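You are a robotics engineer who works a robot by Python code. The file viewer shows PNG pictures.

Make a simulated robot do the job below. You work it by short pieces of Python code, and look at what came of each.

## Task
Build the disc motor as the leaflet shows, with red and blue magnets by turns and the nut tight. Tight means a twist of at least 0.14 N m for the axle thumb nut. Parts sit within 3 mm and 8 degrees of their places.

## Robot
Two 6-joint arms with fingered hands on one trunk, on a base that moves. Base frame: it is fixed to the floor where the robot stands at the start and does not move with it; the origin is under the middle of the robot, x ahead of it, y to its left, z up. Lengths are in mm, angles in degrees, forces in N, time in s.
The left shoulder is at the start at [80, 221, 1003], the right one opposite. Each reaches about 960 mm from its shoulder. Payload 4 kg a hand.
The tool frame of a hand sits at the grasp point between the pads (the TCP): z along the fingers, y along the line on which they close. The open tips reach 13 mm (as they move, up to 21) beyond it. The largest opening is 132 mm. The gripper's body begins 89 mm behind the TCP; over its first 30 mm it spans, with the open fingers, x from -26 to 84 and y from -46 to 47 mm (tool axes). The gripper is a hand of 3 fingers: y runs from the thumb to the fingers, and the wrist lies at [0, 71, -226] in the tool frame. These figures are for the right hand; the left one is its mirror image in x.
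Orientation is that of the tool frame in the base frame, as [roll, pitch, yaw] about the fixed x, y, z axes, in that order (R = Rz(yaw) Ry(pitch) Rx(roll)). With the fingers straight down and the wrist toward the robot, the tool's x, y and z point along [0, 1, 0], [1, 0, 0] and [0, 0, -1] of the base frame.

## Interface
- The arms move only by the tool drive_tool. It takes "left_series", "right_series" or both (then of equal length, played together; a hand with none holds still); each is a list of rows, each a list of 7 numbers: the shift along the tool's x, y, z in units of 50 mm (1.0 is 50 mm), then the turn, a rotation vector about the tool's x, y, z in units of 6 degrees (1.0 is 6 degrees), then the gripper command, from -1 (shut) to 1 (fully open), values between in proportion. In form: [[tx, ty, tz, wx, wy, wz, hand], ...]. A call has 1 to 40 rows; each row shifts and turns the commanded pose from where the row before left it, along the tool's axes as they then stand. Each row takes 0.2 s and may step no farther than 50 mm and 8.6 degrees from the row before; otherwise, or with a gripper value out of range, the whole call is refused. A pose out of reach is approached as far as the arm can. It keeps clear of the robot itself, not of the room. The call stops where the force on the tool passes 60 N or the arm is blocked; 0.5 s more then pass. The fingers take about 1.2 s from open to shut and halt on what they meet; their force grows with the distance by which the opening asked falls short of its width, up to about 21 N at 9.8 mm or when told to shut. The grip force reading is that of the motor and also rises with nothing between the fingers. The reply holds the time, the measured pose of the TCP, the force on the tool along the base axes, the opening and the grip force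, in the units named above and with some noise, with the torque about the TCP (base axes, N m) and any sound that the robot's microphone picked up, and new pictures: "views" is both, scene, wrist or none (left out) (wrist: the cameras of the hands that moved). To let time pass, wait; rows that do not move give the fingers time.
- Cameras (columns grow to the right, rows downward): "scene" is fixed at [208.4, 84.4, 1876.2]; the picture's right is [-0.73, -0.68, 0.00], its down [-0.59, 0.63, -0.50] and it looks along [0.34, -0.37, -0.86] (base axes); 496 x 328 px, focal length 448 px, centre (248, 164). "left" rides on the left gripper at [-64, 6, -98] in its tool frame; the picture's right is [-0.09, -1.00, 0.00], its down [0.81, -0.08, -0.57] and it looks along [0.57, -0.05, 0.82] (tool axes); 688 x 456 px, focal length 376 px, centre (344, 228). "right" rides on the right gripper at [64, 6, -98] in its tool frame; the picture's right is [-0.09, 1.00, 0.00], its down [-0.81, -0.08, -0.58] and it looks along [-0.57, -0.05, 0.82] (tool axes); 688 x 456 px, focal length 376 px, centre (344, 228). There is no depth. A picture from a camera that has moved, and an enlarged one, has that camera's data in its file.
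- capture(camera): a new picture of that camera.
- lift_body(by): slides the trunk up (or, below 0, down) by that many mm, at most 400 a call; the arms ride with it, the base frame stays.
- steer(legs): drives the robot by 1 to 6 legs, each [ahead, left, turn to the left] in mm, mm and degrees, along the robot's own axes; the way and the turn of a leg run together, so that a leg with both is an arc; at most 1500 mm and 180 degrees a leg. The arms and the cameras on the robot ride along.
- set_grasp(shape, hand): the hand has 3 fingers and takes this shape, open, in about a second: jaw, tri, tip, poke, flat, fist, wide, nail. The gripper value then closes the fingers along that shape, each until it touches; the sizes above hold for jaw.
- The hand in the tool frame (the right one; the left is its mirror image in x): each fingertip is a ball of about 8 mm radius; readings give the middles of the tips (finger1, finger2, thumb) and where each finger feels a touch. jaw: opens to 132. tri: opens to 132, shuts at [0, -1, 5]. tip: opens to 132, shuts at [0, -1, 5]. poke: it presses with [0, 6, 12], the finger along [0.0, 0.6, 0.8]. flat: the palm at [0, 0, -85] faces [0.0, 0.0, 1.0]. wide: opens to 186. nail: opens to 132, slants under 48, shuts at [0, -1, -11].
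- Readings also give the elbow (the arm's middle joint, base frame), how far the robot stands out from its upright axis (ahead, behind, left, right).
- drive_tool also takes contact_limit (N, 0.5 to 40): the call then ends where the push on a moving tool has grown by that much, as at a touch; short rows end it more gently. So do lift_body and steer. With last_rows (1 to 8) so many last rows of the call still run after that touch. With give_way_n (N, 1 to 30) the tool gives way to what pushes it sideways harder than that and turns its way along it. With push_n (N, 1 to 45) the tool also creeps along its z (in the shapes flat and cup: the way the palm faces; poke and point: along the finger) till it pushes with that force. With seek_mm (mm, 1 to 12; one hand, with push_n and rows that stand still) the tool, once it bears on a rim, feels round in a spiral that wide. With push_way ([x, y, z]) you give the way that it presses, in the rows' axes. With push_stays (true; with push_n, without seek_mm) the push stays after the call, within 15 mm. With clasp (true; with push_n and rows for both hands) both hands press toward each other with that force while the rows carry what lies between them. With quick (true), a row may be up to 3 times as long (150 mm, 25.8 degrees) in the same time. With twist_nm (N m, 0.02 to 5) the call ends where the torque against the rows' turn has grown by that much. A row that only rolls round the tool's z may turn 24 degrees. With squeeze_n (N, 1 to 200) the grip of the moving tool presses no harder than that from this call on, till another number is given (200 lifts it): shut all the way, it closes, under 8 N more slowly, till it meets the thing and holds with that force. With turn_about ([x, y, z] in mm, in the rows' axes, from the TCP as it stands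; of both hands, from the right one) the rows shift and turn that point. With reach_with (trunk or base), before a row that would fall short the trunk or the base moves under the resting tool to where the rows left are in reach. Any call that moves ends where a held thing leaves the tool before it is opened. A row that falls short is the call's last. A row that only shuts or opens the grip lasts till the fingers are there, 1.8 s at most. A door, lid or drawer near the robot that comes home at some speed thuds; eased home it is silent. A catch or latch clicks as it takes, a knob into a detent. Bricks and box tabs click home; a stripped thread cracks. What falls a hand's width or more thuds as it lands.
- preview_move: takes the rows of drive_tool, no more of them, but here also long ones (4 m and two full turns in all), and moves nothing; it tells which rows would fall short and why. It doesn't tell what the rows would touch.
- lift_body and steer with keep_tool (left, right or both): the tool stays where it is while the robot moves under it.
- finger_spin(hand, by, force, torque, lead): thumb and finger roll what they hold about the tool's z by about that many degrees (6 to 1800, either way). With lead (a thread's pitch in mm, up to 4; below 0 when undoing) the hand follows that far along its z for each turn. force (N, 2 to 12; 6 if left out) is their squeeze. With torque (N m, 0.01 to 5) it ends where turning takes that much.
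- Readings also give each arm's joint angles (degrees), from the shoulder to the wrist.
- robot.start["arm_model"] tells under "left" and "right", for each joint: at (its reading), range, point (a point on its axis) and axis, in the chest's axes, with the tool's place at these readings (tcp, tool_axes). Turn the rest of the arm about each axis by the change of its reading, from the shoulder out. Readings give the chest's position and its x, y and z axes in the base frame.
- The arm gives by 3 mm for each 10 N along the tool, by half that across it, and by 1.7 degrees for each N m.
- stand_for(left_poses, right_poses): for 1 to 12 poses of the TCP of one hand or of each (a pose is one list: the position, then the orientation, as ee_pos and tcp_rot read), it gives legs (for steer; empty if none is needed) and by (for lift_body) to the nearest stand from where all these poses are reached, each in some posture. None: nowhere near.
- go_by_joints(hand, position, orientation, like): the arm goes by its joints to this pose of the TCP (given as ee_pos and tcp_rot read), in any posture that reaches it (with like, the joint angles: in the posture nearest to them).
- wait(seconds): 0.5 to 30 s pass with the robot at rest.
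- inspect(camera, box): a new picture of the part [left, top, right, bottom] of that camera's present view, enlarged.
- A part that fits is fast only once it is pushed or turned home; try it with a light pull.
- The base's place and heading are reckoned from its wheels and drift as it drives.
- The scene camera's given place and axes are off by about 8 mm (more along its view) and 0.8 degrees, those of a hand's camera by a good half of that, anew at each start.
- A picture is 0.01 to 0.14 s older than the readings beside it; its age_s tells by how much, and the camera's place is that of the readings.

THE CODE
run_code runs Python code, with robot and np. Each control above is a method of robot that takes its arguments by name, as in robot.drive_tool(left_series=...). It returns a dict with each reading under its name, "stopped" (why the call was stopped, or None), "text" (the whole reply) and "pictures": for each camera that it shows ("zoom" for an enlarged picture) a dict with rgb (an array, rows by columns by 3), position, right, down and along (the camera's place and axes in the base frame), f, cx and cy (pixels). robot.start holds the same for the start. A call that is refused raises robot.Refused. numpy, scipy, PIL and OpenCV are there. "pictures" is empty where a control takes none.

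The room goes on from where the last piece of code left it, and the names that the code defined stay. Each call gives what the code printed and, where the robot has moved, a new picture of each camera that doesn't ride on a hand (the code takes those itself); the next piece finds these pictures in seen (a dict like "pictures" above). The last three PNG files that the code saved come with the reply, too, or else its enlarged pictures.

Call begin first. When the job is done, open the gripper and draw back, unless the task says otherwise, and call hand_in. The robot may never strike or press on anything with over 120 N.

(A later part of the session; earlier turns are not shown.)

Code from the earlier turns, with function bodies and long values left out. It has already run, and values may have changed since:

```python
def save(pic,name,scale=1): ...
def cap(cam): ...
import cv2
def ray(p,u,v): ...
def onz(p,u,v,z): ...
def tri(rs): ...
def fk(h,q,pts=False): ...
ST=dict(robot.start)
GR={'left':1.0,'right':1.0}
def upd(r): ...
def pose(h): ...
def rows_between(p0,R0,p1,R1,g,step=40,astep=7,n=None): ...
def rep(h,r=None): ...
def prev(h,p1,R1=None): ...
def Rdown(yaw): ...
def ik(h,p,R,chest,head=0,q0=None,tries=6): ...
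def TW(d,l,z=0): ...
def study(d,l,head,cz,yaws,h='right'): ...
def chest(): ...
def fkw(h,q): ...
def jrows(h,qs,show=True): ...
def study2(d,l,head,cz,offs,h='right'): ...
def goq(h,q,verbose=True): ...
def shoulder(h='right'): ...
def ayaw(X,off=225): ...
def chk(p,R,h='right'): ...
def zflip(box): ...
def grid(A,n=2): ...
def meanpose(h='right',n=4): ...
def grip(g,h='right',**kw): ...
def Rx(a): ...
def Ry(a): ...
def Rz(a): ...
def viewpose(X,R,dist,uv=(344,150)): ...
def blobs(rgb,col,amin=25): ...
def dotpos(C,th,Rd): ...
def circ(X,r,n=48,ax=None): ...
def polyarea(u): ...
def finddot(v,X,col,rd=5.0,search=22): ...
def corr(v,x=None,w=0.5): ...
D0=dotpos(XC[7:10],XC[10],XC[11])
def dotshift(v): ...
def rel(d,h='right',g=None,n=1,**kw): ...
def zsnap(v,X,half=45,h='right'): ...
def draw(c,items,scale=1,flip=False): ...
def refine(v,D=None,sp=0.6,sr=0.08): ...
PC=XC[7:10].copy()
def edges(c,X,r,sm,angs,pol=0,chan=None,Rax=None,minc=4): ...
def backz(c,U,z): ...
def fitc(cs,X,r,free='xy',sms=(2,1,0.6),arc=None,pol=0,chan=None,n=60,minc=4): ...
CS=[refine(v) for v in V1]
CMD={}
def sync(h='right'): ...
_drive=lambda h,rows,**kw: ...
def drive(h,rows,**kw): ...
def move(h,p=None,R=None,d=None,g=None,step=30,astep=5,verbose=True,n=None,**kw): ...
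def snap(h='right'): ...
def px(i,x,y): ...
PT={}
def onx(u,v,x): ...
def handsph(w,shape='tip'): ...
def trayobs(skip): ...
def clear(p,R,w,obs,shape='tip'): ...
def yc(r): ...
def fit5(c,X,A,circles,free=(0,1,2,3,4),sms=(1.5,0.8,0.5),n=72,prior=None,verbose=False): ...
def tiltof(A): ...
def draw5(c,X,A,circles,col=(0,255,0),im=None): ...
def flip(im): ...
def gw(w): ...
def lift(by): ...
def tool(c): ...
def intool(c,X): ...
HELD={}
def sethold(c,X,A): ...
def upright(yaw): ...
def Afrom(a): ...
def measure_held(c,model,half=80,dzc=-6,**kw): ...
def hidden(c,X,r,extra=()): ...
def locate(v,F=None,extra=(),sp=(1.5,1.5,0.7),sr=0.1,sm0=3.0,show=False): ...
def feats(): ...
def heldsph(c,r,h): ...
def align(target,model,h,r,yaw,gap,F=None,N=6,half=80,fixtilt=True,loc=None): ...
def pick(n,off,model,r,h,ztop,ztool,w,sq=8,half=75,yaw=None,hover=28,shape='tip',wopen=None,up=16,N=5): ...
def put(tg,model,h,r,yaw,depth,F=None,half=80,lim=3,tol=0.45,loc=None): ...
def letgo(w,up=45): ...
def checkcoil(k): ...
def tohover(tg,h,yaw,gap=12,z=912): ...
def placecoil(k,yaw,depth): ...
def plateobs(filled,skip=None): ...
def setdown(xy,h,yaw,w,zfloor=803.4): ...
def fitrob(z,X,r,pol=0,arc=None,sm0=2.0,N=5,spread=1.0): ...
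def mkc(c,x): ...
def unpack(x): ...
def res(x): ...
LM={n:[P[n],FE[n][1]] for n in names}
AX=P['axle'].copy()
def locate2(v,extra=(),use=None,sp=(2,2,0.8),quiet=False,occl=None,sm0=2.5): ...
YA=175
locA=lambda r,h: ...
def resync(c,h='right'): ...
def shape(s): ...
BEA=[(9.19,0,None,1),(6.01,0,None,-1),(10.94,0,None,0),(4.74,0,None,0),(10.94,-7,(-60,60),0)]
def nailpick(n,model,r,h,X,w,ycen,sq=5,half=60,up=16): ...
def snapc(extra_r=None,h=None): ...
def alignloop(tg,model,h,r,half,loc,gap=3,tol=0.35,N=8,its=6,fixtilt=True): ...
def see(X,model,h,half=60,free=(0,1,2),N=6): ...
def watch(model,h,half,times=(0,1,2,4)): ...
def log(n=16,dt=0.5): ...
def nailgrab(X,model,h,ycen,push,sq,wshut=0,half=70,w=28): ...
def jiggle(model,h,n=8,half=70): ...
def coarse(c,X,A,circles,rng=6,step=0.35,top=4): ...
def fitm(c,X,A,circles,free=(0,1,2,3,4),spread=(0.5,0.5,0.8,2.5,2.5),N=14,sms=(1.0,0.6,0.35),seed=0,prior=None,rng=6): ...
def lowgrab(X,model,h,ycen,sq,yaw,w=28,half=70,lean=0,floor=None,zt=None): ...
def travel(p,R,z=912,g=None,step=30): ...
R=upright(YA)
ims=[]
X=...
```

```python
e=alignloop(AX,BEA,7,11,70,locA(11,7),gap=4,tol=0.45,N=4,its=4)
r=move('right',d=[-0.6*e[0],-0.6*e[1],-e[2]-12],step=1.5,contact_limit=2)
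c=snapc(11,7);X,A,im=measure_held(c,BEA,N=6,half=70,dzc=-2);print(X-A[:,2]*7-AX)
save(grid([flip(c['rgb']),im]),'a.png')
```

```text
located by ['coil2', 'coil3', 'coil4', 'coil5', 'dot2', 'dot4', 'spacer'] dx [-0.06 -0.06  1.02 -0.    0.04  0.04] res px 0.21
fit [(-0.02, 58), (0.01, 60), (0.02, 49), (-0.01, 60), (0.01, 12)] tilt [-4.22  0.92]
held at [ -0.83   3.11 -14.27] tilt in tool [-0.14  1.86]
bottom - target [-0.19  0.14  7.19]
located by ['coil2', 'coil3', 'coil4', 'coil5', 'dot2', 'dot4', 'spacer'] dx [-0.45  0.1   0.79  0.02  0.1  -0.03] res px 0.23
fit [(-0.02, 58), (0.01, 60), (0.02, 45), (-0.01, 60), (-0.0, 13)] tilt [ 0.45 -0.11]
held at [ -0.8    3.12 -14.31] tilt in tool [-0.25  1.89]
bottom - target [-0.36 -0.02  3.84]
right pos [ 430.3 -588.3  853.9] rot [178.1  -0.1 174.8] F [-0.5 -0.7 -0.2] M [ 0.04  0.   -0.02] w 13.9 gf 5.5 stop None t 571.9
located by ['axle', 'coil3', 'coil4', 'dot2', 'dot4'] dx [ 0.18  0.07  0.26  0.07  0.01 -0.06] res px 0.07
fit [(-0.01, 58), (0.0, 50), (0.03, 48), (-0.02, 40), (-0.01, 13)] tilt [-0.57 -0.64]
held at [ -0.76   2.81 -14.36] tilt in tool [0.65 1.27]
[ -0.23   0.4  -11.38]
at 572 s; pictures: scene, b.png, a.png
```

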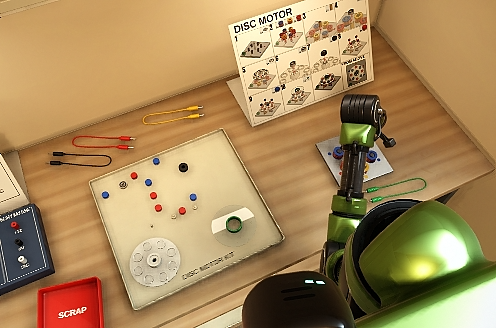

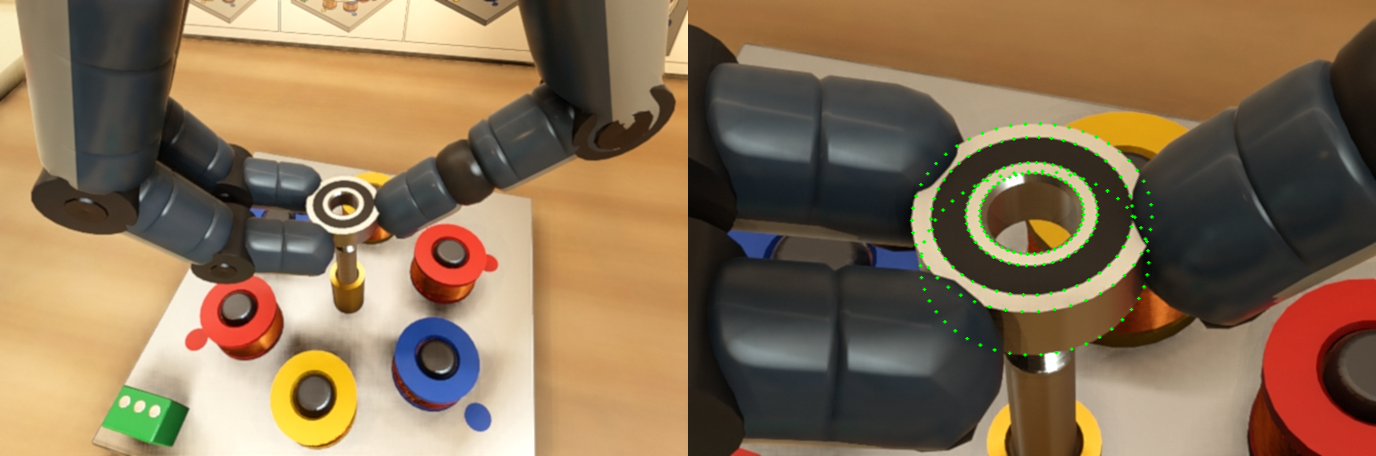

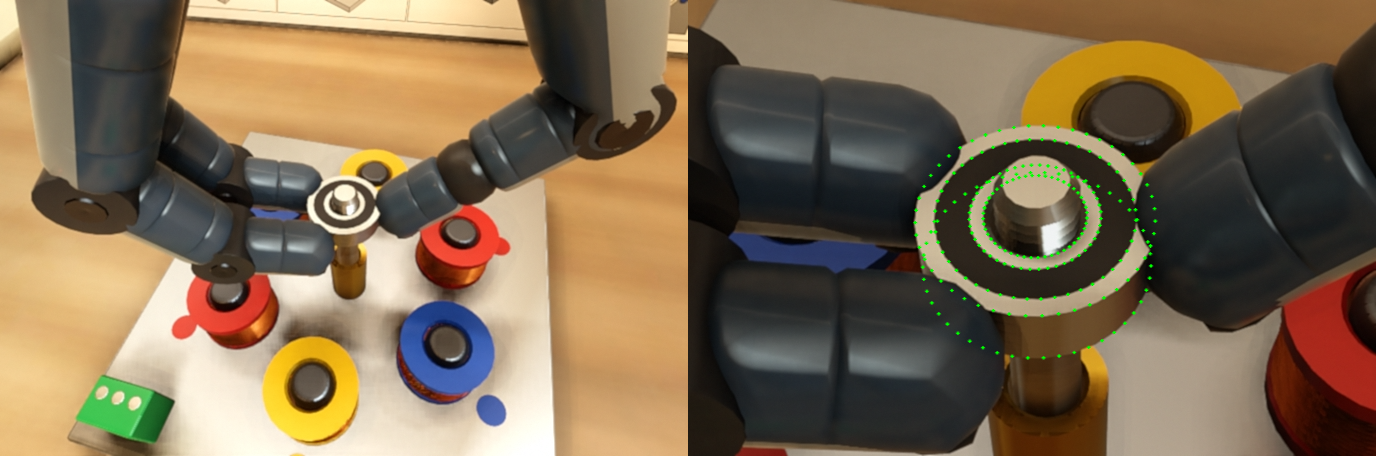

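```python
r=move('right',d=[0,0,-17],step=2,contact_limit=2.5)
rr=grip(gw(28));rep('right',rr)
rr=move('right',d=[0,0,25],step=6,contact_limit=3)
rr=move('right',d=[0,0,28],step=10,g=gw(60))
LM.pop('spacer',None)
c=snapc();z=zsnap(c,np.r_[AX[:2],845],50)
X,A,q=fitm(z,np.r_[AX[:2],844.7],np.eye(3),BEA,N=8,rng=2);print(X,X[:2]-AX[:2],tiltof(A),q)
save(grid([flip(c['rgb']),flip(draw5(z,X,A,BEA))]),'a.png')
```

```text
right pos [ 430.5 -588.9  835.3] rot [178.1  -0.1 174.8] F [-0.2  0.9  0.1] M [-0.03  0.01  0.01] w 13.8 gf 4.8 stop None t 574.8
right pos [ 430.5 -589.1  835.5] rot [178.1  -0.1 174.8] F [ 0.3  1.  -0.6] M [-0.02  0.03  0.01] w 27.3 gf 0.0 stop None t 576.0
right pos [ 431.1 -589.2  861.1] rot [178.1  -0.1 174.8] F [0.4 0.  0.1] M [ 0.01 -0.02  0.01] w 27.3 gf 0.0 stop None t 577.6
right pos [ 430.5 -590.   889.1] rot [178.1  -0.1 174.8] F [-0.2 -0.4 -0.1] M [ 0.03 -0.02  0.01] w 60.1 gf 0.0 stop None t 578.6
located by ['axle', 'coil0', 'coil1', 'coil2', 'coil3', 'coil4', 'coil5', 'dot2', 'dot4'] dx [-0.63  0.01  0.74  0.09  0.02 -0.01] res px 0.17
[ 431.85 -586.89  845.14] [-0.05 -0.13] [-0.16  0.  ] [(-0.02, 55), (0.0, 48), (0.02, 55), (-0.02, 49), (-0.0, 20)]
at 579 s; pictures: scene, a.png
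```

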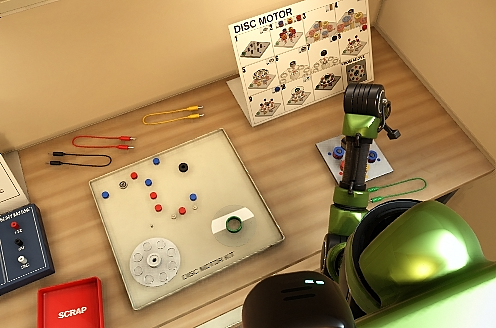

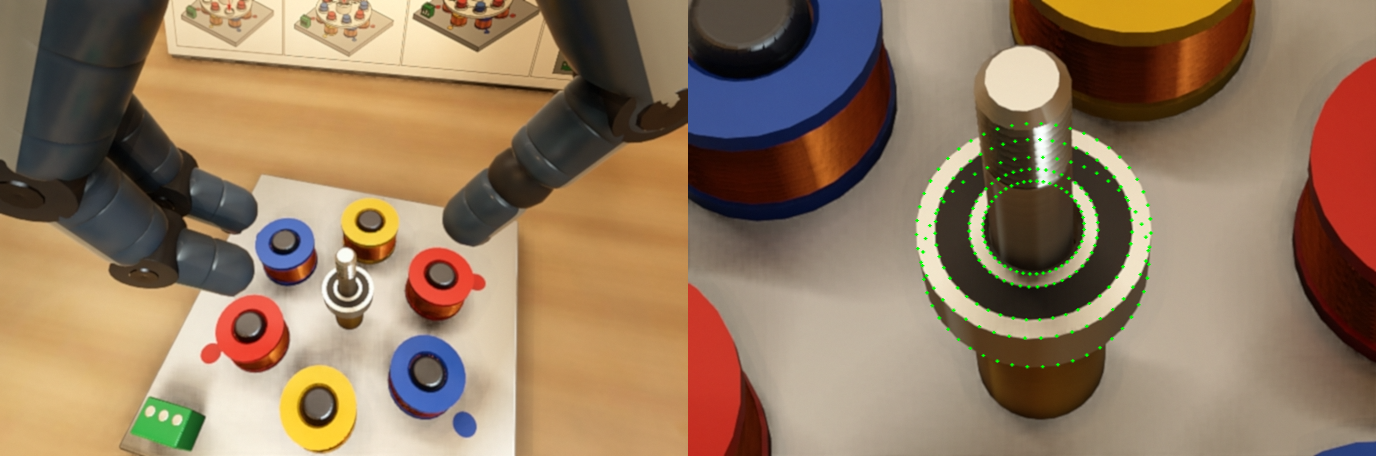

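```python
TVs=[]
for yaw,ty,dist,uv in[(175,0,200,(300,200)),(150,0,200,(300,230)),(170,14,205,(300,300))]:
    R=Rdown(yaw)@Ry(ty);p=viewpose(np.r_[PC[:2],825],R,dist,uv);p[2]=max(p[2],905)
    move('right',p,R,verbose=False,g=gw(110));c=snapc();TVs.append(c)
Xt=onz(CS[8],2*245,2*(546-456),828);print(Xt)
TZ=[zsnap(c,Xt,40) for c in TVs]
def whites(z):
    hsv=cv2.cvtColor(z['rgb'],cv2.COLOR_RGB2HSV);g=((hsv[...,0]>45)&(hsv[...,0]<90)&(hsv[...,1]>90)).astype(np.uint8)
    n,lab,st,cen=cv2.connectedComponentsWithStats(1-g)
    return [cen[i]+.5 for i in range(1,n) if 300<st[i,4]<4000 and hsv[...,2][lab==i].mean()>130]
W=[sorted(whites(z),key=lambda u:u[0]) for z in TZ];print([len(w) for w in W])
for k in range(3):
    X,e=tri([ray(z,*w[k]) for z,w in zip(TZ,W) if len(w)==3]);f=fitc(TZ,X,2.2,'xyzr',sms=(.8,.4));print(X,np.round(e,2),f)
    LM['screw%d'%k]=[f[0][:3],f[0][3]]
for k in range(6):
    nm='dot%d'%k
    if nm not in LM: LM[nm]=[np.r_[D0[k][:2]+[0.05,-0.1],813.06],4.95]
save(grid([flip(TVs[0]['rgb'])]+[flip(z['rgb']) for z in TZ]),'a.png')
```

```text
located by ['axle', 'coil0', 'coil1', 'coil2', 'coil3', 'coil4', 'coil5', 'dot2', 'dot3', 'dot4'] dx [-0.71 -0.58  0.15 -0.01  0.02  0.06] res px 0.04
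located by ['axle', 'coil0', 'coil1', 'coil2', 'coil3', 'coil4', 'coil5', 'dot1', 'dot2', 'dot3', 'dot4'] dx [-0.49 -0.49  0.02  0.04  0.05  0.02] res px 0.05
located by ['axle', 'coil0', 'coil1', 'coil2', 'coil3', 'coil4', 'coil5', 'dot2', 'dot3', 'dot4'] dx [ 0.15 -0.07  0.26  0.05 -0.03  0.01] res px 0.04
[ 394.9  -508.58  828.  ]
[0, 0, 3]
[ 157.7  -572.51 1531.79] [0.] (array([ 157.7 , -572.51, 1531.79,    2.2 ]), 9, 0)
Traceback (most recent call last):
  File "code91", line 13, in <module>
    X,e=tri([ray(z,*w[k]) for z,w in zip(TZ,W) if len(w)==3]);f=fitc(TZ,X,2.2,'xyzr',sms=(.8,.4));print(X,np.round(e,2),f)
        ~~~^^^^^^^^^^^^^^^^^^^^^^^^^^^^^^^^^^^^^^^^^^^^^^^^^^
  File "code3", line 19, in tri
    X=np.linalg.solve(A,b)
numpy.linalg.LinAlgError: Singular matrix
at 585 s; pictures: scene, 1306_zoom.png, 1307_zoom.png, 1308_zoom.png
```

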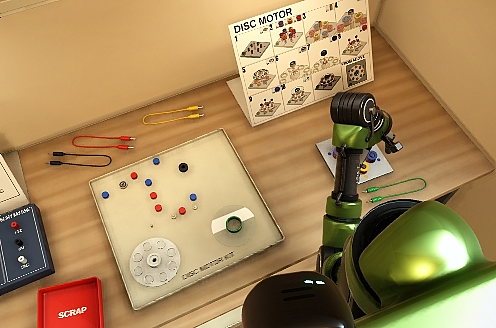

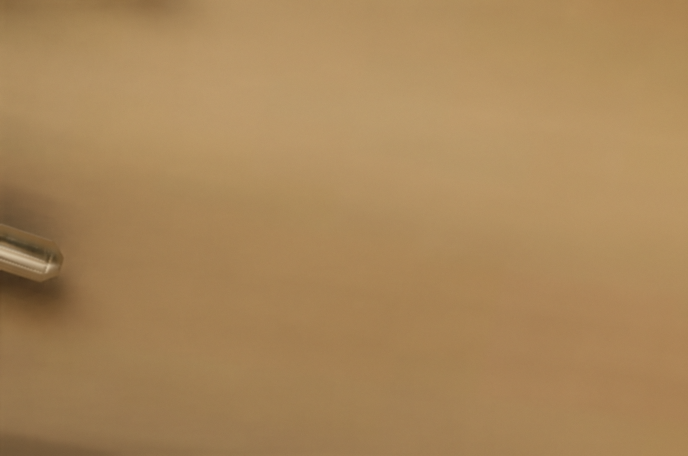

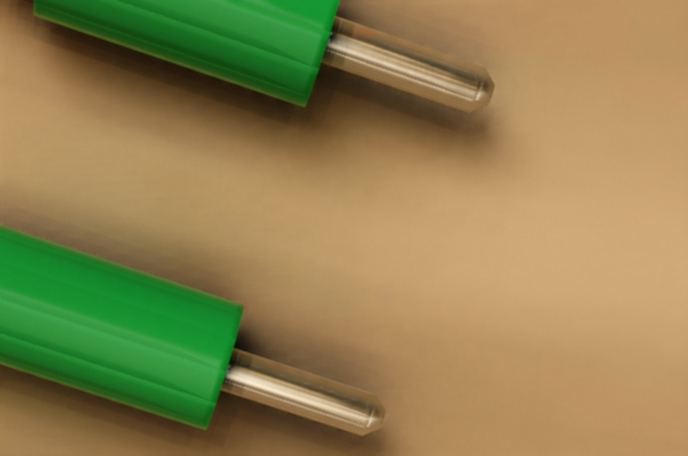

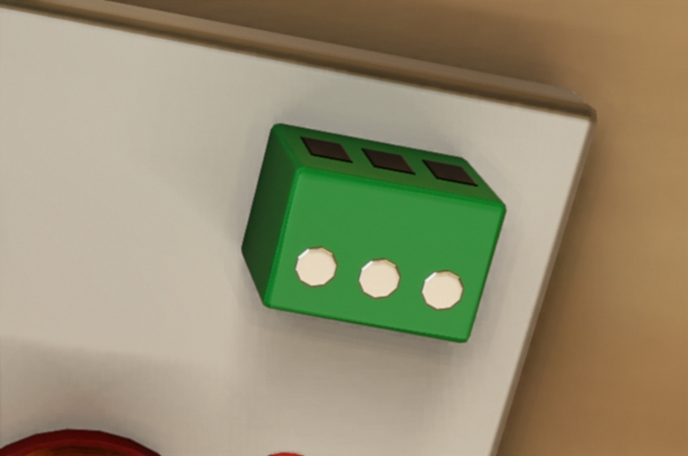

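```python
TZ=[TZ[2]]
for k in range(3): LM.pop('screw%d'%k,None)
for yaw,ty,dist,uv in[(150,0,200,(300,230)),(180,-12,210,(300,170))]:
    R=Rdown(yaw)@Ry(ty);p=viewpose(np.r_[PC[:2],825],R,dist,uv);p[2]=max(p[2],905)
    move('right',p,R,verbose=False,g=gw(110));c=snapc();TZ.append(zsnap(c,Xt,40))
W=[sorted(whites(z),key=lambda u:u[0]) for z in TZ];print([len(w) for w in W])
for k in range(3):
    X,e=tri([ray(z,*w[k]) for z,w in zip(TZ,W) if len(w)==3]);f=fitc(TZ,X,2.2,'xyzr',sms=(.8,.4));print(X,np.round(e,2),f)
    LM['screw%d'%k]=[f[0][:3],f[0][3]]
for k in range(6):
    nm='dot%d'%k
    if nm not in LM: LM[nm]=[np.r_[D0[k][:2]+[0.05,-0.1],813.06],4.95]
move('right',d=[0,0,15],verbose=False)
shape('tip')
n='rotor';R=Rdown(ayaw(PT[n],215));travel(np.r_[PT[n][:2],858]-R@[0,1,0],R,g=gw(56))
v=snap();c=corr(v);resync(c);z=zsnap(c,np.r_[PT[n][:2],818],70)
save(grid([flip(c['rgb']),flip(z['rgb'])]),'a.png')
```

```text
located by ['axle', 'coil0', 'coil1', 'coil2', 'coil3', 'coil4', 'coil5', 'dot1', 'dot2', 'dot3', 'dot4'] dx [-0.36  0.46  0.6   0.01  0.03  0.04] res px 0.06
located by ['axle', 'coil0', 'coil1', 'coil2', 'coil3', 'coil4', 'coil5', 'dot2', 'dot3', 'dot4', 'dot5'] dx [ 0.26  0.06 -0.32 -0.06  0.03  0.06] res px 0.04
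[3, 3, 3]
[ 396.8  -512.07  831.06] [0.   0.01 0.01] (array([ 396.78, -512.09,  831.04,    1.81]), 0.032, 1.0)
[ 399.4  -506.67  831.07] [0. 0. 0.] (array([ 399.39, -506.68,  831.03,    1.81]), 0.032, 1.0)
[ 402.01 -501.27  831.07] [0.   0.01 0.01] (array([ 401.99, -501.28,  831.04,    1.81]), 0.032, 1.0)
right pos [614.8 -12.1 859.2] rot [ 179.9    0.  -126.1] F [-0.1 -0.9 -0.3] M [ 0.   -0.01  0.02] w 55.8 gf 0.0 stop None t 597.5
at 598 s; pictures: scene, a.png
```

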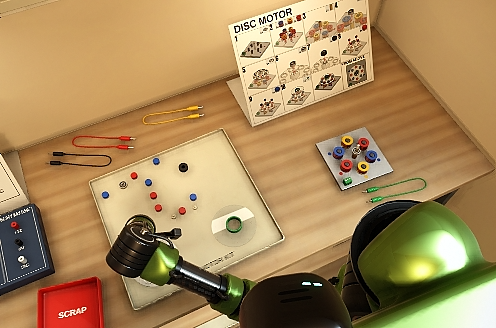

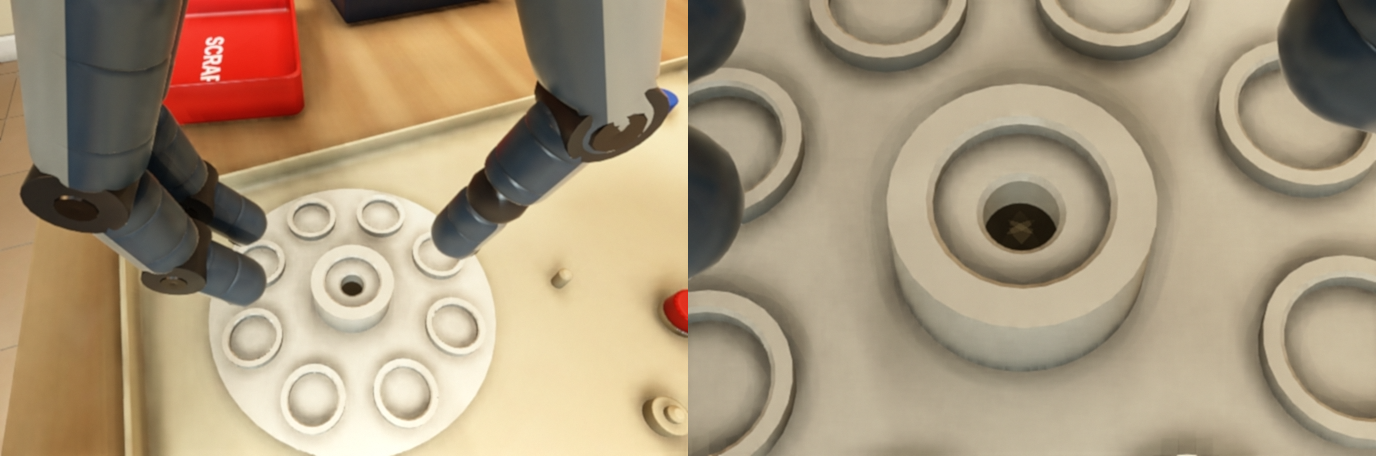

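```python
RV=[c];RZ=[z]
p0,R0=[x.copy() for x in CMD['right']]
R=R0@Ry(-22);p=viewpose(np.r_[PT['rotor'][:2],815],R,200,(344,190));print(p,chk(p,R))
move('right',p,R,g=gw(110));v=snap();c2=corr(v);z2=zsnap(c2,np.r_[PT['rotor'][:2],818],60);RV.append(c2);RZ.append(z2);z2b=zsnap(c2,np.r_[PT['rotor'][:2],810],110)
Xr=onz(z,688-(1022-688),456-204,824)
f=fitc(RZ,Xr,17.5,'xyzr',arc=(70,290),sms=(2,1,.5),minc=0.6);print(f)
Xr=f[0][:3]
for zz in RZ:
    f1=fitc(zz,Xr,f[0][3],'xyr',sms=(.8,.4),minc=0.3);print('hub',f1)
    print(' pocket rim',fitc(zz,f1[0][:3],12.3,'r',sms=(.5,.3),minc=0.3),' base',fitc(zz,f1[0][:3]-[0,0,16],f1[0][3],'z',arc=(-60,60),sms=(2,1,.5),minc=0.3))
    print(' bore',fitc(zz,f1[0][:3]-[0,0,4],5.8,'zr',sms=(.8,.4),minc=0.3))
print('disc',fitc(z2b,f1[0][:3]-[0,0,16],61,'zr',arc=(100,260),sms=(2.5,1,.5),minc=0.6))
save(grid([flip(c2['rgb']),flip(draw5(z2,f1[0][:3],np.eye(3),[(f1[0][3],0),(12.3,0),(f1[0][3],-16),(5.8,-4)])),flip(draw5(z2b,f1[0][:3],np.eye(3),[(61,-16),(61,-20)]))]),'a.png')
```

```text
[578.1  -61.08 873.32] ([-24.0, -6.0, 131.0, -18.0, -84.0, -127.0], 'elbow z', 916, 'depth', 224)
right pos [578.5 -62.1 872.4] rot [ 179.9   21.8 -126.1] F [-0.3 -0.9 -0.3] M [-0.03  0.02 -0.01] w 111.3 gf 0.1 stop None t 599.6
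(array([615.62, -12.15, 822.12,  16.99]), 0.074, 0.71)
hub (array([615.67, -12.17, 822.12,  16.98]), 0.026, 1.0)
 pocket rim (array([615.67, -12.17, 822.12,  12.06]), 0.021, 1.0)  base (array([615.67, -12.17, 806.78,  16.98]), 0.017, 0.85)
 bore (array([615.67, -12.17, 818.7 ,   5.54]), 0.097, 0.85)
hub (array([615.45, -11.84, 822.12,  16.96]), 0.033, 1.0)
 pocket rim (array([615.45, -11.84, 822.12,  12.03]), 0.029, 1.0)  base (array([615.45, -11.84, 807.03,  16.96]), 0.022, 1.0)
 bore (array([615.45, -11.84, 818.13,   5.73]), 0.043, 0.95)
disc (array([615.45, -11.84, 807.01,  62.  ]), 0.071, 0.93)
at 600 s; pictures: scene, a.png
```

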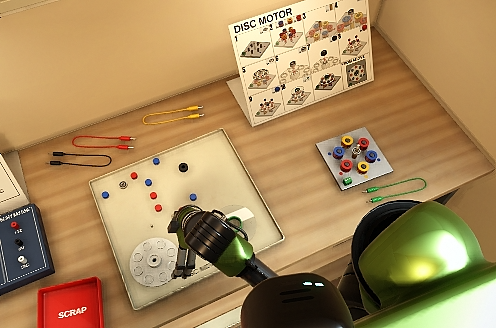

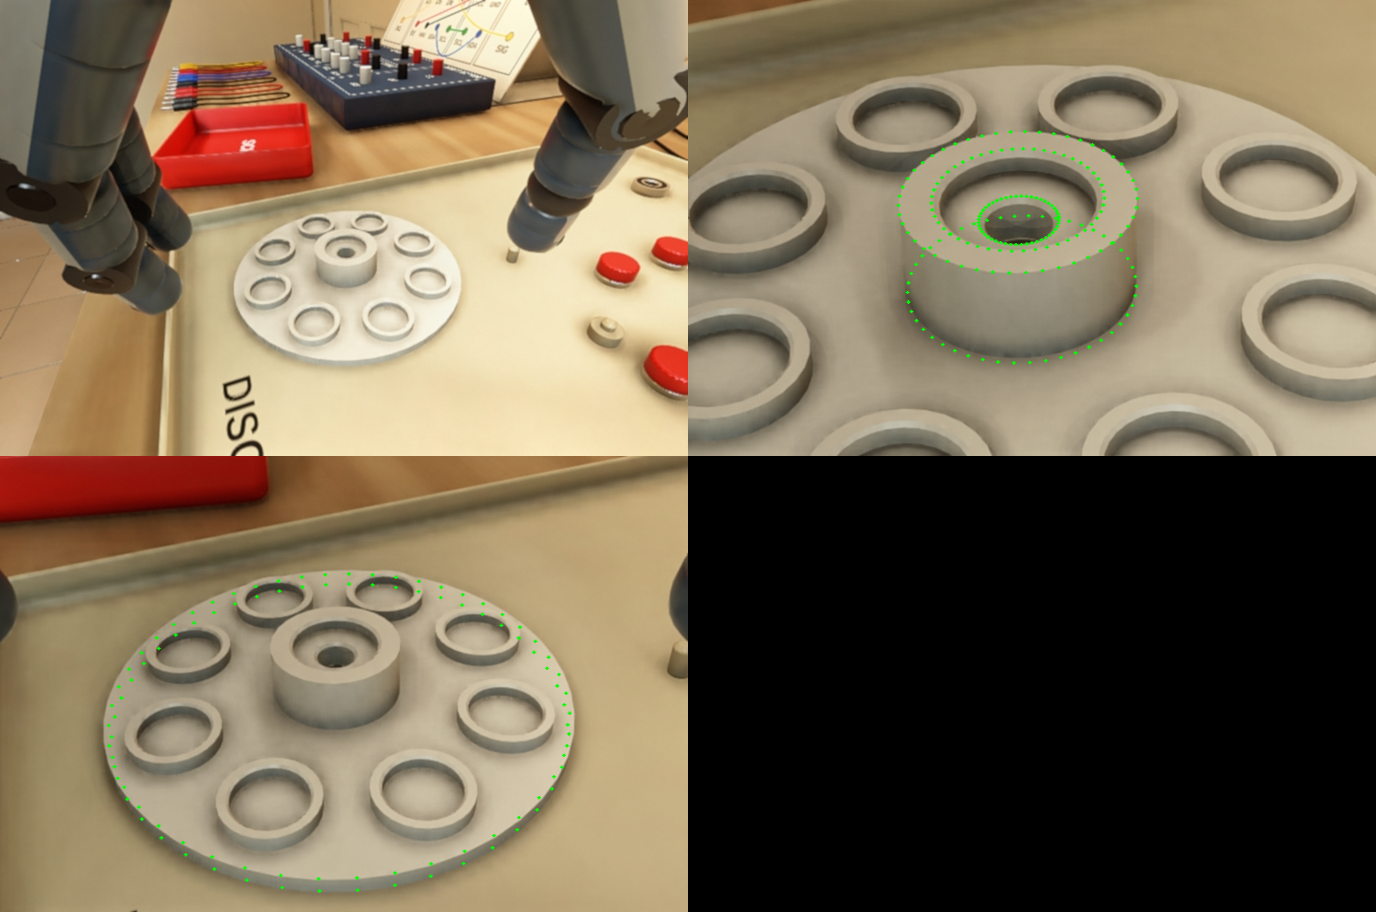

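```python
Xr=f1[0][:3]
Xp=onz(z2b,688-423,456-(790-456),Xr[2]-11);print(Xp,np.linalg.norm(Xp[:2]-Xr[:2]))
zz=zsnap(c2,Xp,38)
fo=fitc(zz,Xp,12,'xyr',arc=(70,290),sms=(1.2,.6,.3),minc=0.3);print(fo,np.linalg.norm(fo[0][:2]-Xr[:2]))
fi=fitc(zz,fo[0][:3],10,'r',sms=(.5,.3),minc=0.3);print(fi)
fb=fitc(zz,fo[0][:3]-[0,0,4],fo[0][3],'z',arc=(-60,60),sms=(1,.4),minc=0.3);print(fb)
save(flip(draw5(zz,fo[0][:3],np.eye(3),[(fo[0][3],0),(fi[0][3],0),(fo[0][3],fb[0][2]-fo[0][2])])),'c.png')
ROT=[(16.97,0,None,0),(12.04,0,None,0),(5.73,-4,None,0),(16.97,-15.1,(-60,60),0)]
move('right',p0+[0,0,5],R0,g=gw(70));shape('nail');grip(gw(44))
lowgrab(np.r_[615.6,-12.1,822.2],ROT,15,1.3,8,ayaw(PT['rotor'],215),w=42,half=85,zt=15)
```

```text
[602.4  -55.9  811.12] 45.9462431583831
(array([603.19, -55.22, 811.12,  11.98]), 0.016, 1.0) 45.08030892720875
(array([603.19, -55.22, 811.12,   9.85]), 0.029, 1.0)
(array([603.19, -55.22, 807.13,  11.98]), 0.025, 0.97)
right pos [613.5 -15.1 863.5] rot [ 179.9    0.  -126. ] F [ 0.1 -0.7  0.5] M [-0.03  0.01  0.04] w 66.6 gf 0.0 stop None t 601.7
seen [615.64 -12.9  822.35] [(-0.01, 60), (-0.0, 56), (0.02, 59), (0.04, 19)] in tool [-2.15  0.04 41.77]
seen [616.08 -12.49 823.17] [(-0.02, 59), (0.0, 59), (0.02, 51), (0.01, 17)] in tool [-0.25  1.43 -1.73]
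right pos [615.9 -14.2 808.9] rot [ 179.7   -0.1 -127. ] F [ 0.4 -0.2 -0.1] M [0.   0.02 0.02] w 42.1 gf 0.1 stop stopped in row 3 (right hand): the force on the tool changed by as much as was asked; the commanded pose now lies on the row's line, as far along as the tool got t 611.0
None
seen [615.35 -13.6  822.55] [(-0.02, 60), (-0.0, 58), (0.03, 51), (0.02, 15)] in tool [  0.15   1.53 -13.89]
right pos [615.9 -14.2 808.9] rot [ 179.7   -0.1 -127. ] F [-0.3 -0.3  1.3] M [-0.04 -0.03  0.05] w 27.2 gf 6.5 stop None t 613.1
[[11.6, 20.6, -10.9], [-12.0, 20.7, -10.8], [-0.5, -21.6, -12.2]] [[6.9, 15.4, -8.2], [-8.4, 15.1, -10.7], [1.0, -14.3, -11.5]]
right pos [617.9 -14.3 822.5] rot [ 179.7   -0.1 -127. ] F [ 0.7  0.8 -1.6] M [-0.01  0.    0.05] w 26.6 gf 7.7 stop None t 614.3
[[7.0, 15.8, -8.7], [-8.1, 15.1, -9.7], [0.8, -15.9, -12.6]]
fit [(-0.02, 48), (-0.0, 59), (0.02, 56), (-0.01, 18)] tilt [-0.9  1.3]
held at [  0.4    2.33 -14.49] tilt in tool [-0.31  1.72]
at 615 s; pictures: scene, c.png, a.png
```

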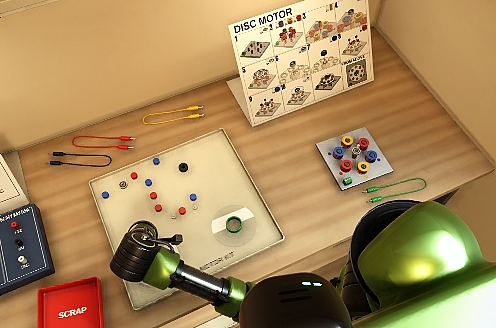

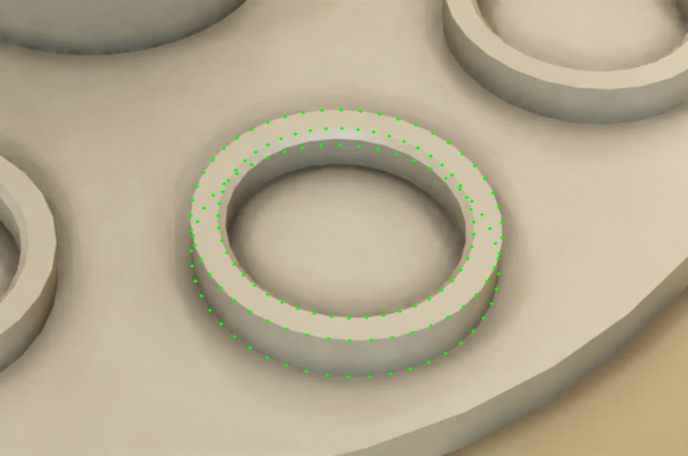

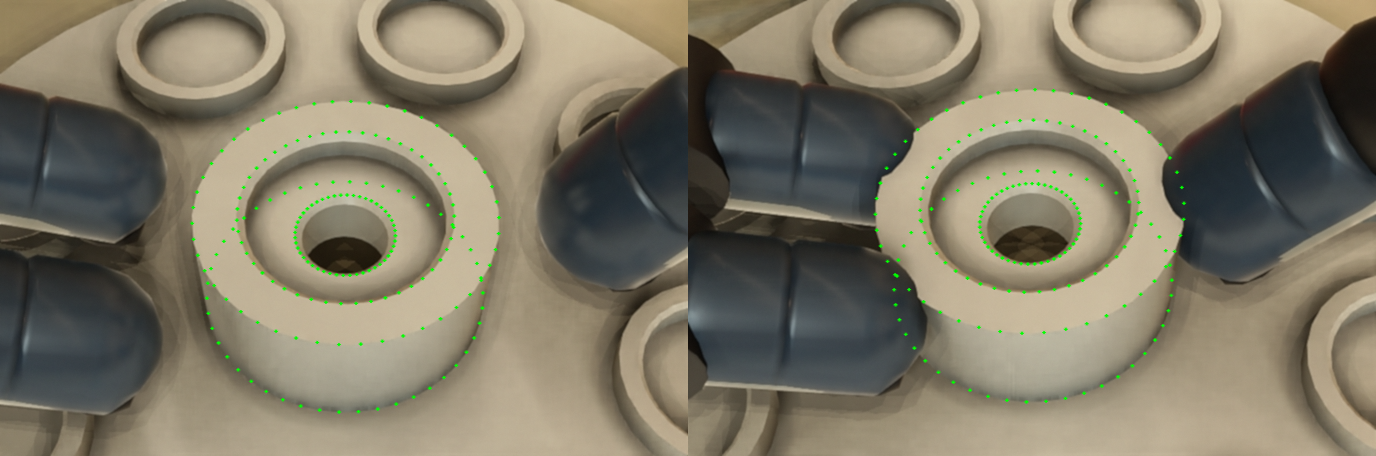

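```python
r=move('right',d=[0,0,-11],step=3,verbose=False)
r=move('right',d=[0,0,-4],step=1,contact_limit=2.5)
grip(gw(40))
c,X,t,im=see(np.r_[615.6,-13,822.2],ROT,15,85,N=2);pt,Rt=tool(c)
move('right',d=np.r_[(Rt@(t-[0,1.5,0]))[:2]*0.7,0],verbose=False)
r=move('right',d=[0,0,-(t[2]+18.0)],step=0.75,contact_limit=2.5);print(r.get('right_touch'))
c,X,t,im=see(X,ROT,15,85,N=2);print(ST['right_ft_force'],ST['text'].split('right_touch:')[-1].split('\n')[0] if 'right_touch' in ST['text'] else 'no touch')
save(im,'a.png')
```

```text
right pos [616.4 -13.2 808.1] rot [ 179.7   -0.1 -127. ] F [ 0.4 -1.1  0.7] M [ 0.04  0.05 -0.04] w 27.2 gf 7.8 stop None t 617.2
seen [614.5  -12.18 822.66] [(-0.02, 60), (-0.0, 58), (0.02, 52), (0.02, 18)] in tool [  0.4    1.71 -14.55]
right pos [617.  -14.4 809. ] rot [ 179.7   -0.1 -127. ] F [ 0.7 -0.5  0.4] M [0.06 0.03 0.03] w 39.9 gf 0.0 stop stopped in row 5 (right hand): the force on the tool changed by as much as was asked; the commanded pose now lies on the row's line, as far along as the tool got t 620.6
[[10.7, 33.4, -5.3], [-14.8, 31.7, -5.1], None]
seen [614.25 -11.71 822.92] [(-0.02, 60), (-0.01, 58), (0.03, 49), (0.02, 18)] in tool [ -0.08   2.81 -15.32]
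[0.2, -1.5, 1.2]  [[10.8, 33.2, -5.5], [-14.2, 32.1, -4.3], -]
at 621 s; pictures: scene, a.png
```

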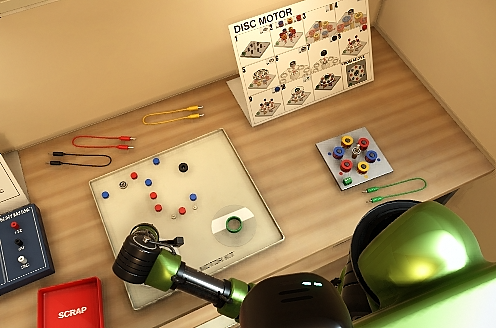

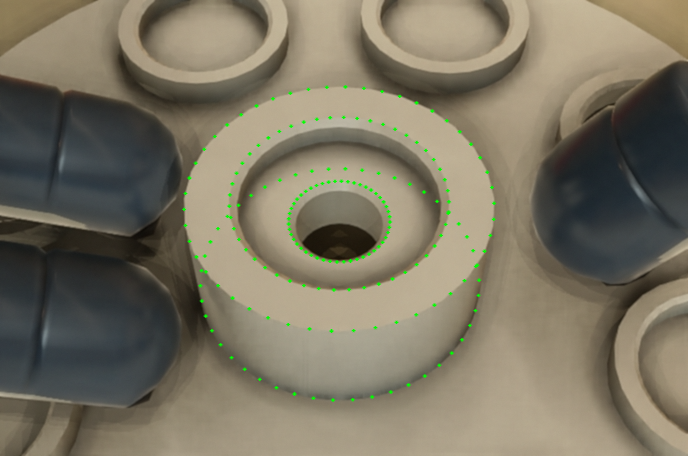

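```python
resync(c);pt,Rt=tool(c);R=Rdown(ayaw(PT['rotor'],215))@Rx(-3)
move('right',d=[0,0,2],verbose=False)
pg=X-R@[0,2.3,-14.0];move('right',pg,R,g=gw(36),n=2)
c,X,t,im=see(X,ROT,15,85,N=2)
r=move('right',d=[0,0,-(t[2]+17.5)],step=0.7,contact_limit=2.2);print(r.get('right_touch'))
c,X,t,im=see(X,ROT,15,85,N=2)
rr=grip(-1,squeeze_n=7);rep('right',rr);print(ST['right_fingertips'],rr.get('right_touch'))
rr=move('right',d=[0,0,14],step=4);print(rr.get('right_touch'))
HELD['X']=t+[0,0.5,0];HELD['a']=pose('right')[1].T@[0,0,1.]
v=snap();c=corr(v);resync(c);X,A,im2=measure_held(c,ROT,half=85,dzc=-5,N=8)
ROTW=[(16.97,0,None,0),(12.04,0,None,0),(62,-15.1,None,0)]
X2,A2,q=fitm(c,X,A,ROTW,N=4,rng=0.7);print('wide',intool(c,X2),tiltof(A2),q)
save(grid([flip(draw5(c,X2,A2,ROTW)),im2]),'a.png')
```

```text
right pos [615.4 -12.6 808.2] rot [ 177.4    0.  -126.7] F [-0.5 -0.7  0.2] M [ 0.01 -0.02  0.02] w 35.5 gf 0.0 stop None t 623.0
seen [614.24 -11.12 822.58] [(-0.02, 59), (0.0, 59), (0.02, 48), (0.01, 19)] in tool [ -0.02   2.43 -14.42]
right pos [615.6 -13.2 807. ] rot [ 177.4    0.  -126.6] F [0.1 0.  0.5] M [0.   0.02 0.04] w 36.3 gf 0.1 stop stopped in row 4 (right hand): the force on the tool changed by as much as was asked; the commanded pose now lies on the row's line, as far along as the tool got t 624.9
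[None, None, [1.0, -26.3, -1.8]]
seen [614.87 -11.33 822.71] [(-0.01, 59), (-0.0, 58), (0.03, 48), (0.01, 17)] in tool [ -0.11   2.41 -14.13]
right pos [616.7 -11.6 807.4] rot [ 177.3   -0.1 -126.6] F [ 0.3 -0.1 -0.4] M [ 0.03 -0.01 -0.02] w 26.8 gf 7.2 stop None t 626.5
[[12.1, 20.6, -10.8], [-12.4, 20.9, -10.8], [0.1, -21.9, -13.3]] [[8.4, 15.2, -9.0], [-9.0, 16.1, -10.5], [0.4, -15.2, -12.4]]
right pos [615.6 -13.5 820.9] rot [ 177.3   -0.1 -126.6] F [ 0.4 -1.3  0.1] M [-0.01  0.02 -0.02] w 26.5 gf 6.7 stop None t 627.7
[[8.0, 15.6, -10.1], [-8.7, 16.2, -10.8], [0.9, -15.2, -12.5]]
fit [(-0.01, 49), (0.0, 57), (0.02, 57), (0.0, 17)] tilt [-0.34  0.82]
held at [ -0.37   2.61 -15.17] tilt in tool [-0.42  3.44]
wide [ -0.32   2.62 -15.23] [-0.48  0.55] [(-0.01, 56), (-0.0, 57), (-0.0, 49)]
at 628 s; pictures: scene, a.png
```

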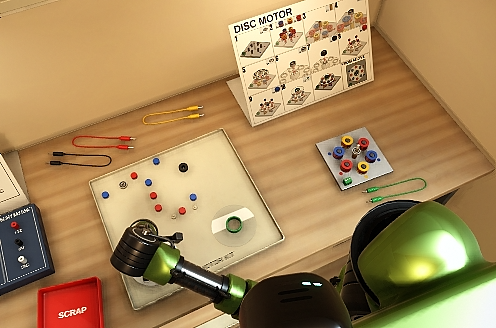

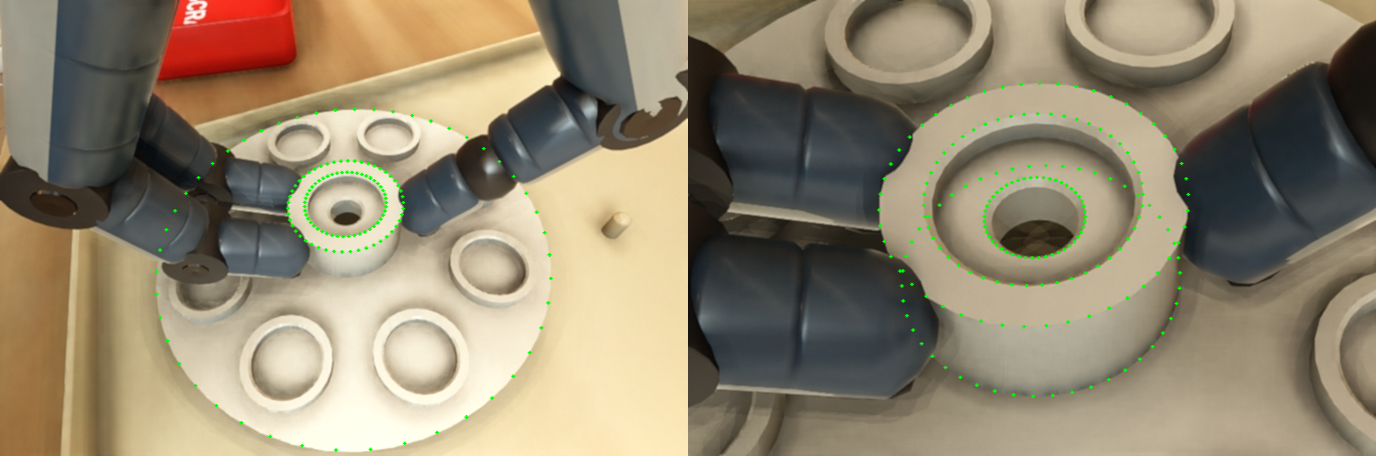

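```python
def discoccl(cen,rad):
    def f(c,X,r):
        P=circ(X,r,8);o=c['position'];Q=o+(P-o)*((cen[2]-o[2])/(P[:,2]-o[2]))[:,None]
        return X[2]<cen[2] and (np.linalg.norm(Q[:,:2]-cen[:2],axis=1)<rad).mean()>0.2
    return f
def locR(v):
    c=corr(v);pt,Rt=tool(c);cen=pt+Rt@HELD['X']-[0,0,16]
    return locate2(v,occl=discoccl(cen,62.5),use=('screw','dot','coil'))
R=upright(168);travel(AX+[0,0,18+10]-R@HELD['X'],R,z=897,step=22)
e=alignloop(AX,ROT,18,17,85,locR,gap=3,N=4)
```

```text
right pos [ 430.8 -588.   882.7] rot [176.4   0.3 168.1] F [-0.7  0.1 -0.7] M [-0.02 -0.01 -0.02] w 26.4 gf 6.9 stop None t 637.7
located by ['screw0', 'screw1', 'screw2'] dx [-0.32  0.48 -0.13 -0.    0.   -0.  ] res px 0.02
fit [(-0.01, 50), (-0.0, 60), (0.03, 48), (-0.01, 17)] tilt [-0.6  -0.93]
held at [ -0.35   2.28 -14.86] tilt in tool [0.13 2.53]
bottom - target [-1.87  0.85  7.68]
located by ['screw0', 'screw1', 'screw2'] dx [-0.54 -0.68 -0.05 -0.    0.    0.  ] res px 0.01
fit [(-0.01, 52), (0.0, 60), (0.02, 46), (-0.02, 17)] tilt [-0.15 -0.15]
held at [ -0.35   2.28 -14.85] tilt in tool [0.16 2.54]
bottom - target [0.32 0.28 2.31]
located by ['screw0', 'screw1', 'screw2'] dx [-0.61 -0.06 -0.    0.    0.   -0.  ] res px 0.01
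fit [(-0.01, 50), (-0.0, 60), (0.02, 46), (-0.01, 18)] tilt [-0.2 -0.1]
held at [ -0.35   2.28 -14.85] tilt in tool [0.15 2.54]
bottom - target [ 0.47 -0.61  3.73]
located by ['screw0', 'screw1', 'screw2'] dx [ 0.32  0.1  -0.01 -0.   -0.    0.  ] res px 0.01
fit [(-0.01, 50), (0.0, 60), (0.02, 46), (-0.0, 17)] tilt [0.36 0.23]
held at [ -0.34   2.28 -14.87] tilt in tool [0.14 2.55]
bottom - target [ 0.06 -0.27  3.23]
at 642 s; pictures: scene, b.png
```

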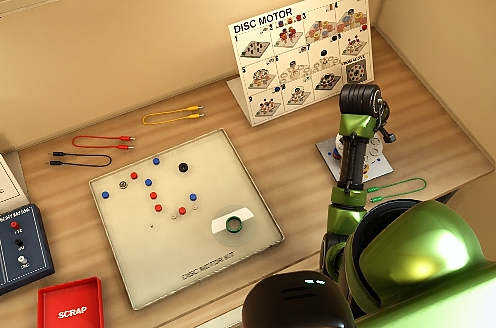

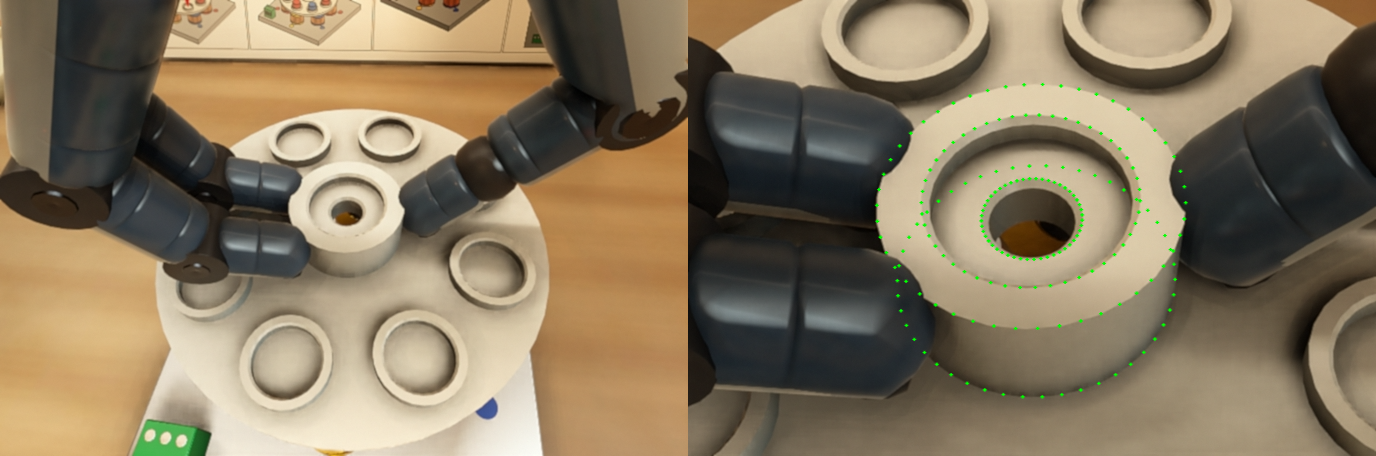

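```python
r=move('right',d=[0,0.1,-3.2-19],step=2,contact_limit=2.5)
v=snap();c=locR(v);X,A,im=measure_held(c,ROT,N=4,half=85,dzc=-5);print(X-A[:,2]*18-AX)
z=zsnap(c,AX,38);f=fitrob(z,AX,2.97);print('axle',f,f[0][:2]-X[:2])
save(grid([flip(c['rgb']),im]),'a.png')
```

```text
right pos [ 432.8 -587.7  856.7] rot [177.7  -0.5 168.2] F [ 0.8 -0.1 -0.6] M [-0.01  0.   -0.02] w 26.4 gf 6.8 stop None t 644.4
located by ['screw0', 'screw1', 'screw2'] dx [-0.81 -0.36  0.18  0.01  0.   -0.02] res px 0.03
fit [(-0.01, 50), (0.0, 60), (0.01, 49), (-0.01, 17)] tilt [0.37 0.15]
held at [ -0.36   2.28 -14.82] tilt in tool [0.13 2.52]
[  0.34   0.59 -18.99]
axle (array([ 431.85, -586.59,  872.38,    2.97]), 0.017, 1.0) [-0.51 -0.46]
at 645 s; pictures: scene, a.png
```

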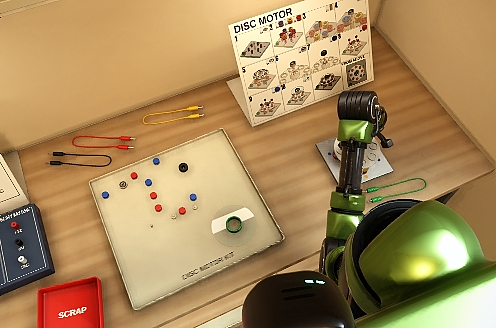

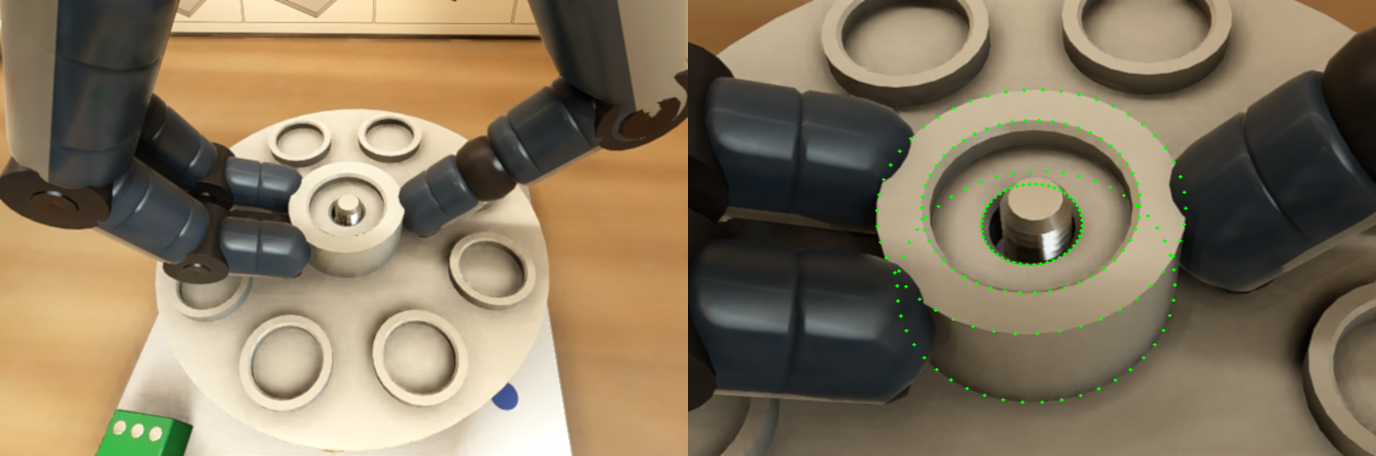

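```python
resync(c)
move('right',d=[-0.35,-0.45,-5],step=2,contact_limit=2.5)
v=snap();c=locR(v);X,A,im=measure_held(c,ROT,N=4,half=85,dzc=-5);e=X-A[:,2]*18-AX;print(e)
r=move('right',d=[-0.6*e[0],-0.6*e[1],0],verbose=False)
r=move('right',d=[0,0,-14],step=1,contact_limit=2.5)
v=snap();c=locR(v);X,A,im=measure_held(c,ROT,N=4,half=85,dzc=-5);e=X-A[:,2]*18-AX;print(e,X)
save(grid([flip(c['rgb']),im]),'a.png')
```

```text
right pos [ 432.1 -588.9  851.5] rot [177.7  -0.5 168.1] F [-0.1  0.  -0.5] M [ 0.01 -0.04 -0.01] w 26.4 gf 6.2 stop None t 645.9
located by ['screw0', 'screw1', 'screw2'] dx [-0.67 -0.38  0.08  0.    0.   -0.  ] res px 0.01
fit [(-0.01, 52), (-0.0, 60), (0.01, 44), (-0.01, 17)] tilt [0.32 0.23]
held at [ -0.35   2.29 -14.81] tilt in tool [0.12 2.54]
[ -0.02  -1.1  -24.21]
right pos [ 431.2 -587.8  840.6] rot [177.7  -0.5 168.2] F [ 0.5  0.1 -1.9] M [-0.04  0.02  0.04] w 26.4 gf 6.9 stop stopped in row 13 (right hand): the force on the tool changed by as much as was asked; the commanded pose now lies on the row's line, as far along as the tool got t 649.8
located by ['screw0', 'screw1', 'screw2'] dx [-0.18  0.29  0.53  0.02 -0.01  0.  ] res px 0.02
fit [(-0.0, 45), (0.0, 56), (0.01, 48), (-0.01, 17)] tilt [-0.    0.07]
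held at [ -0.29   2.29 -14.98] tilt in tool [0.48 2.41]
[ -0.66   0.39 -33.97] [ 431.24 -586.35  856.4 ]
at 650 s; pictures: scene, a.png
```

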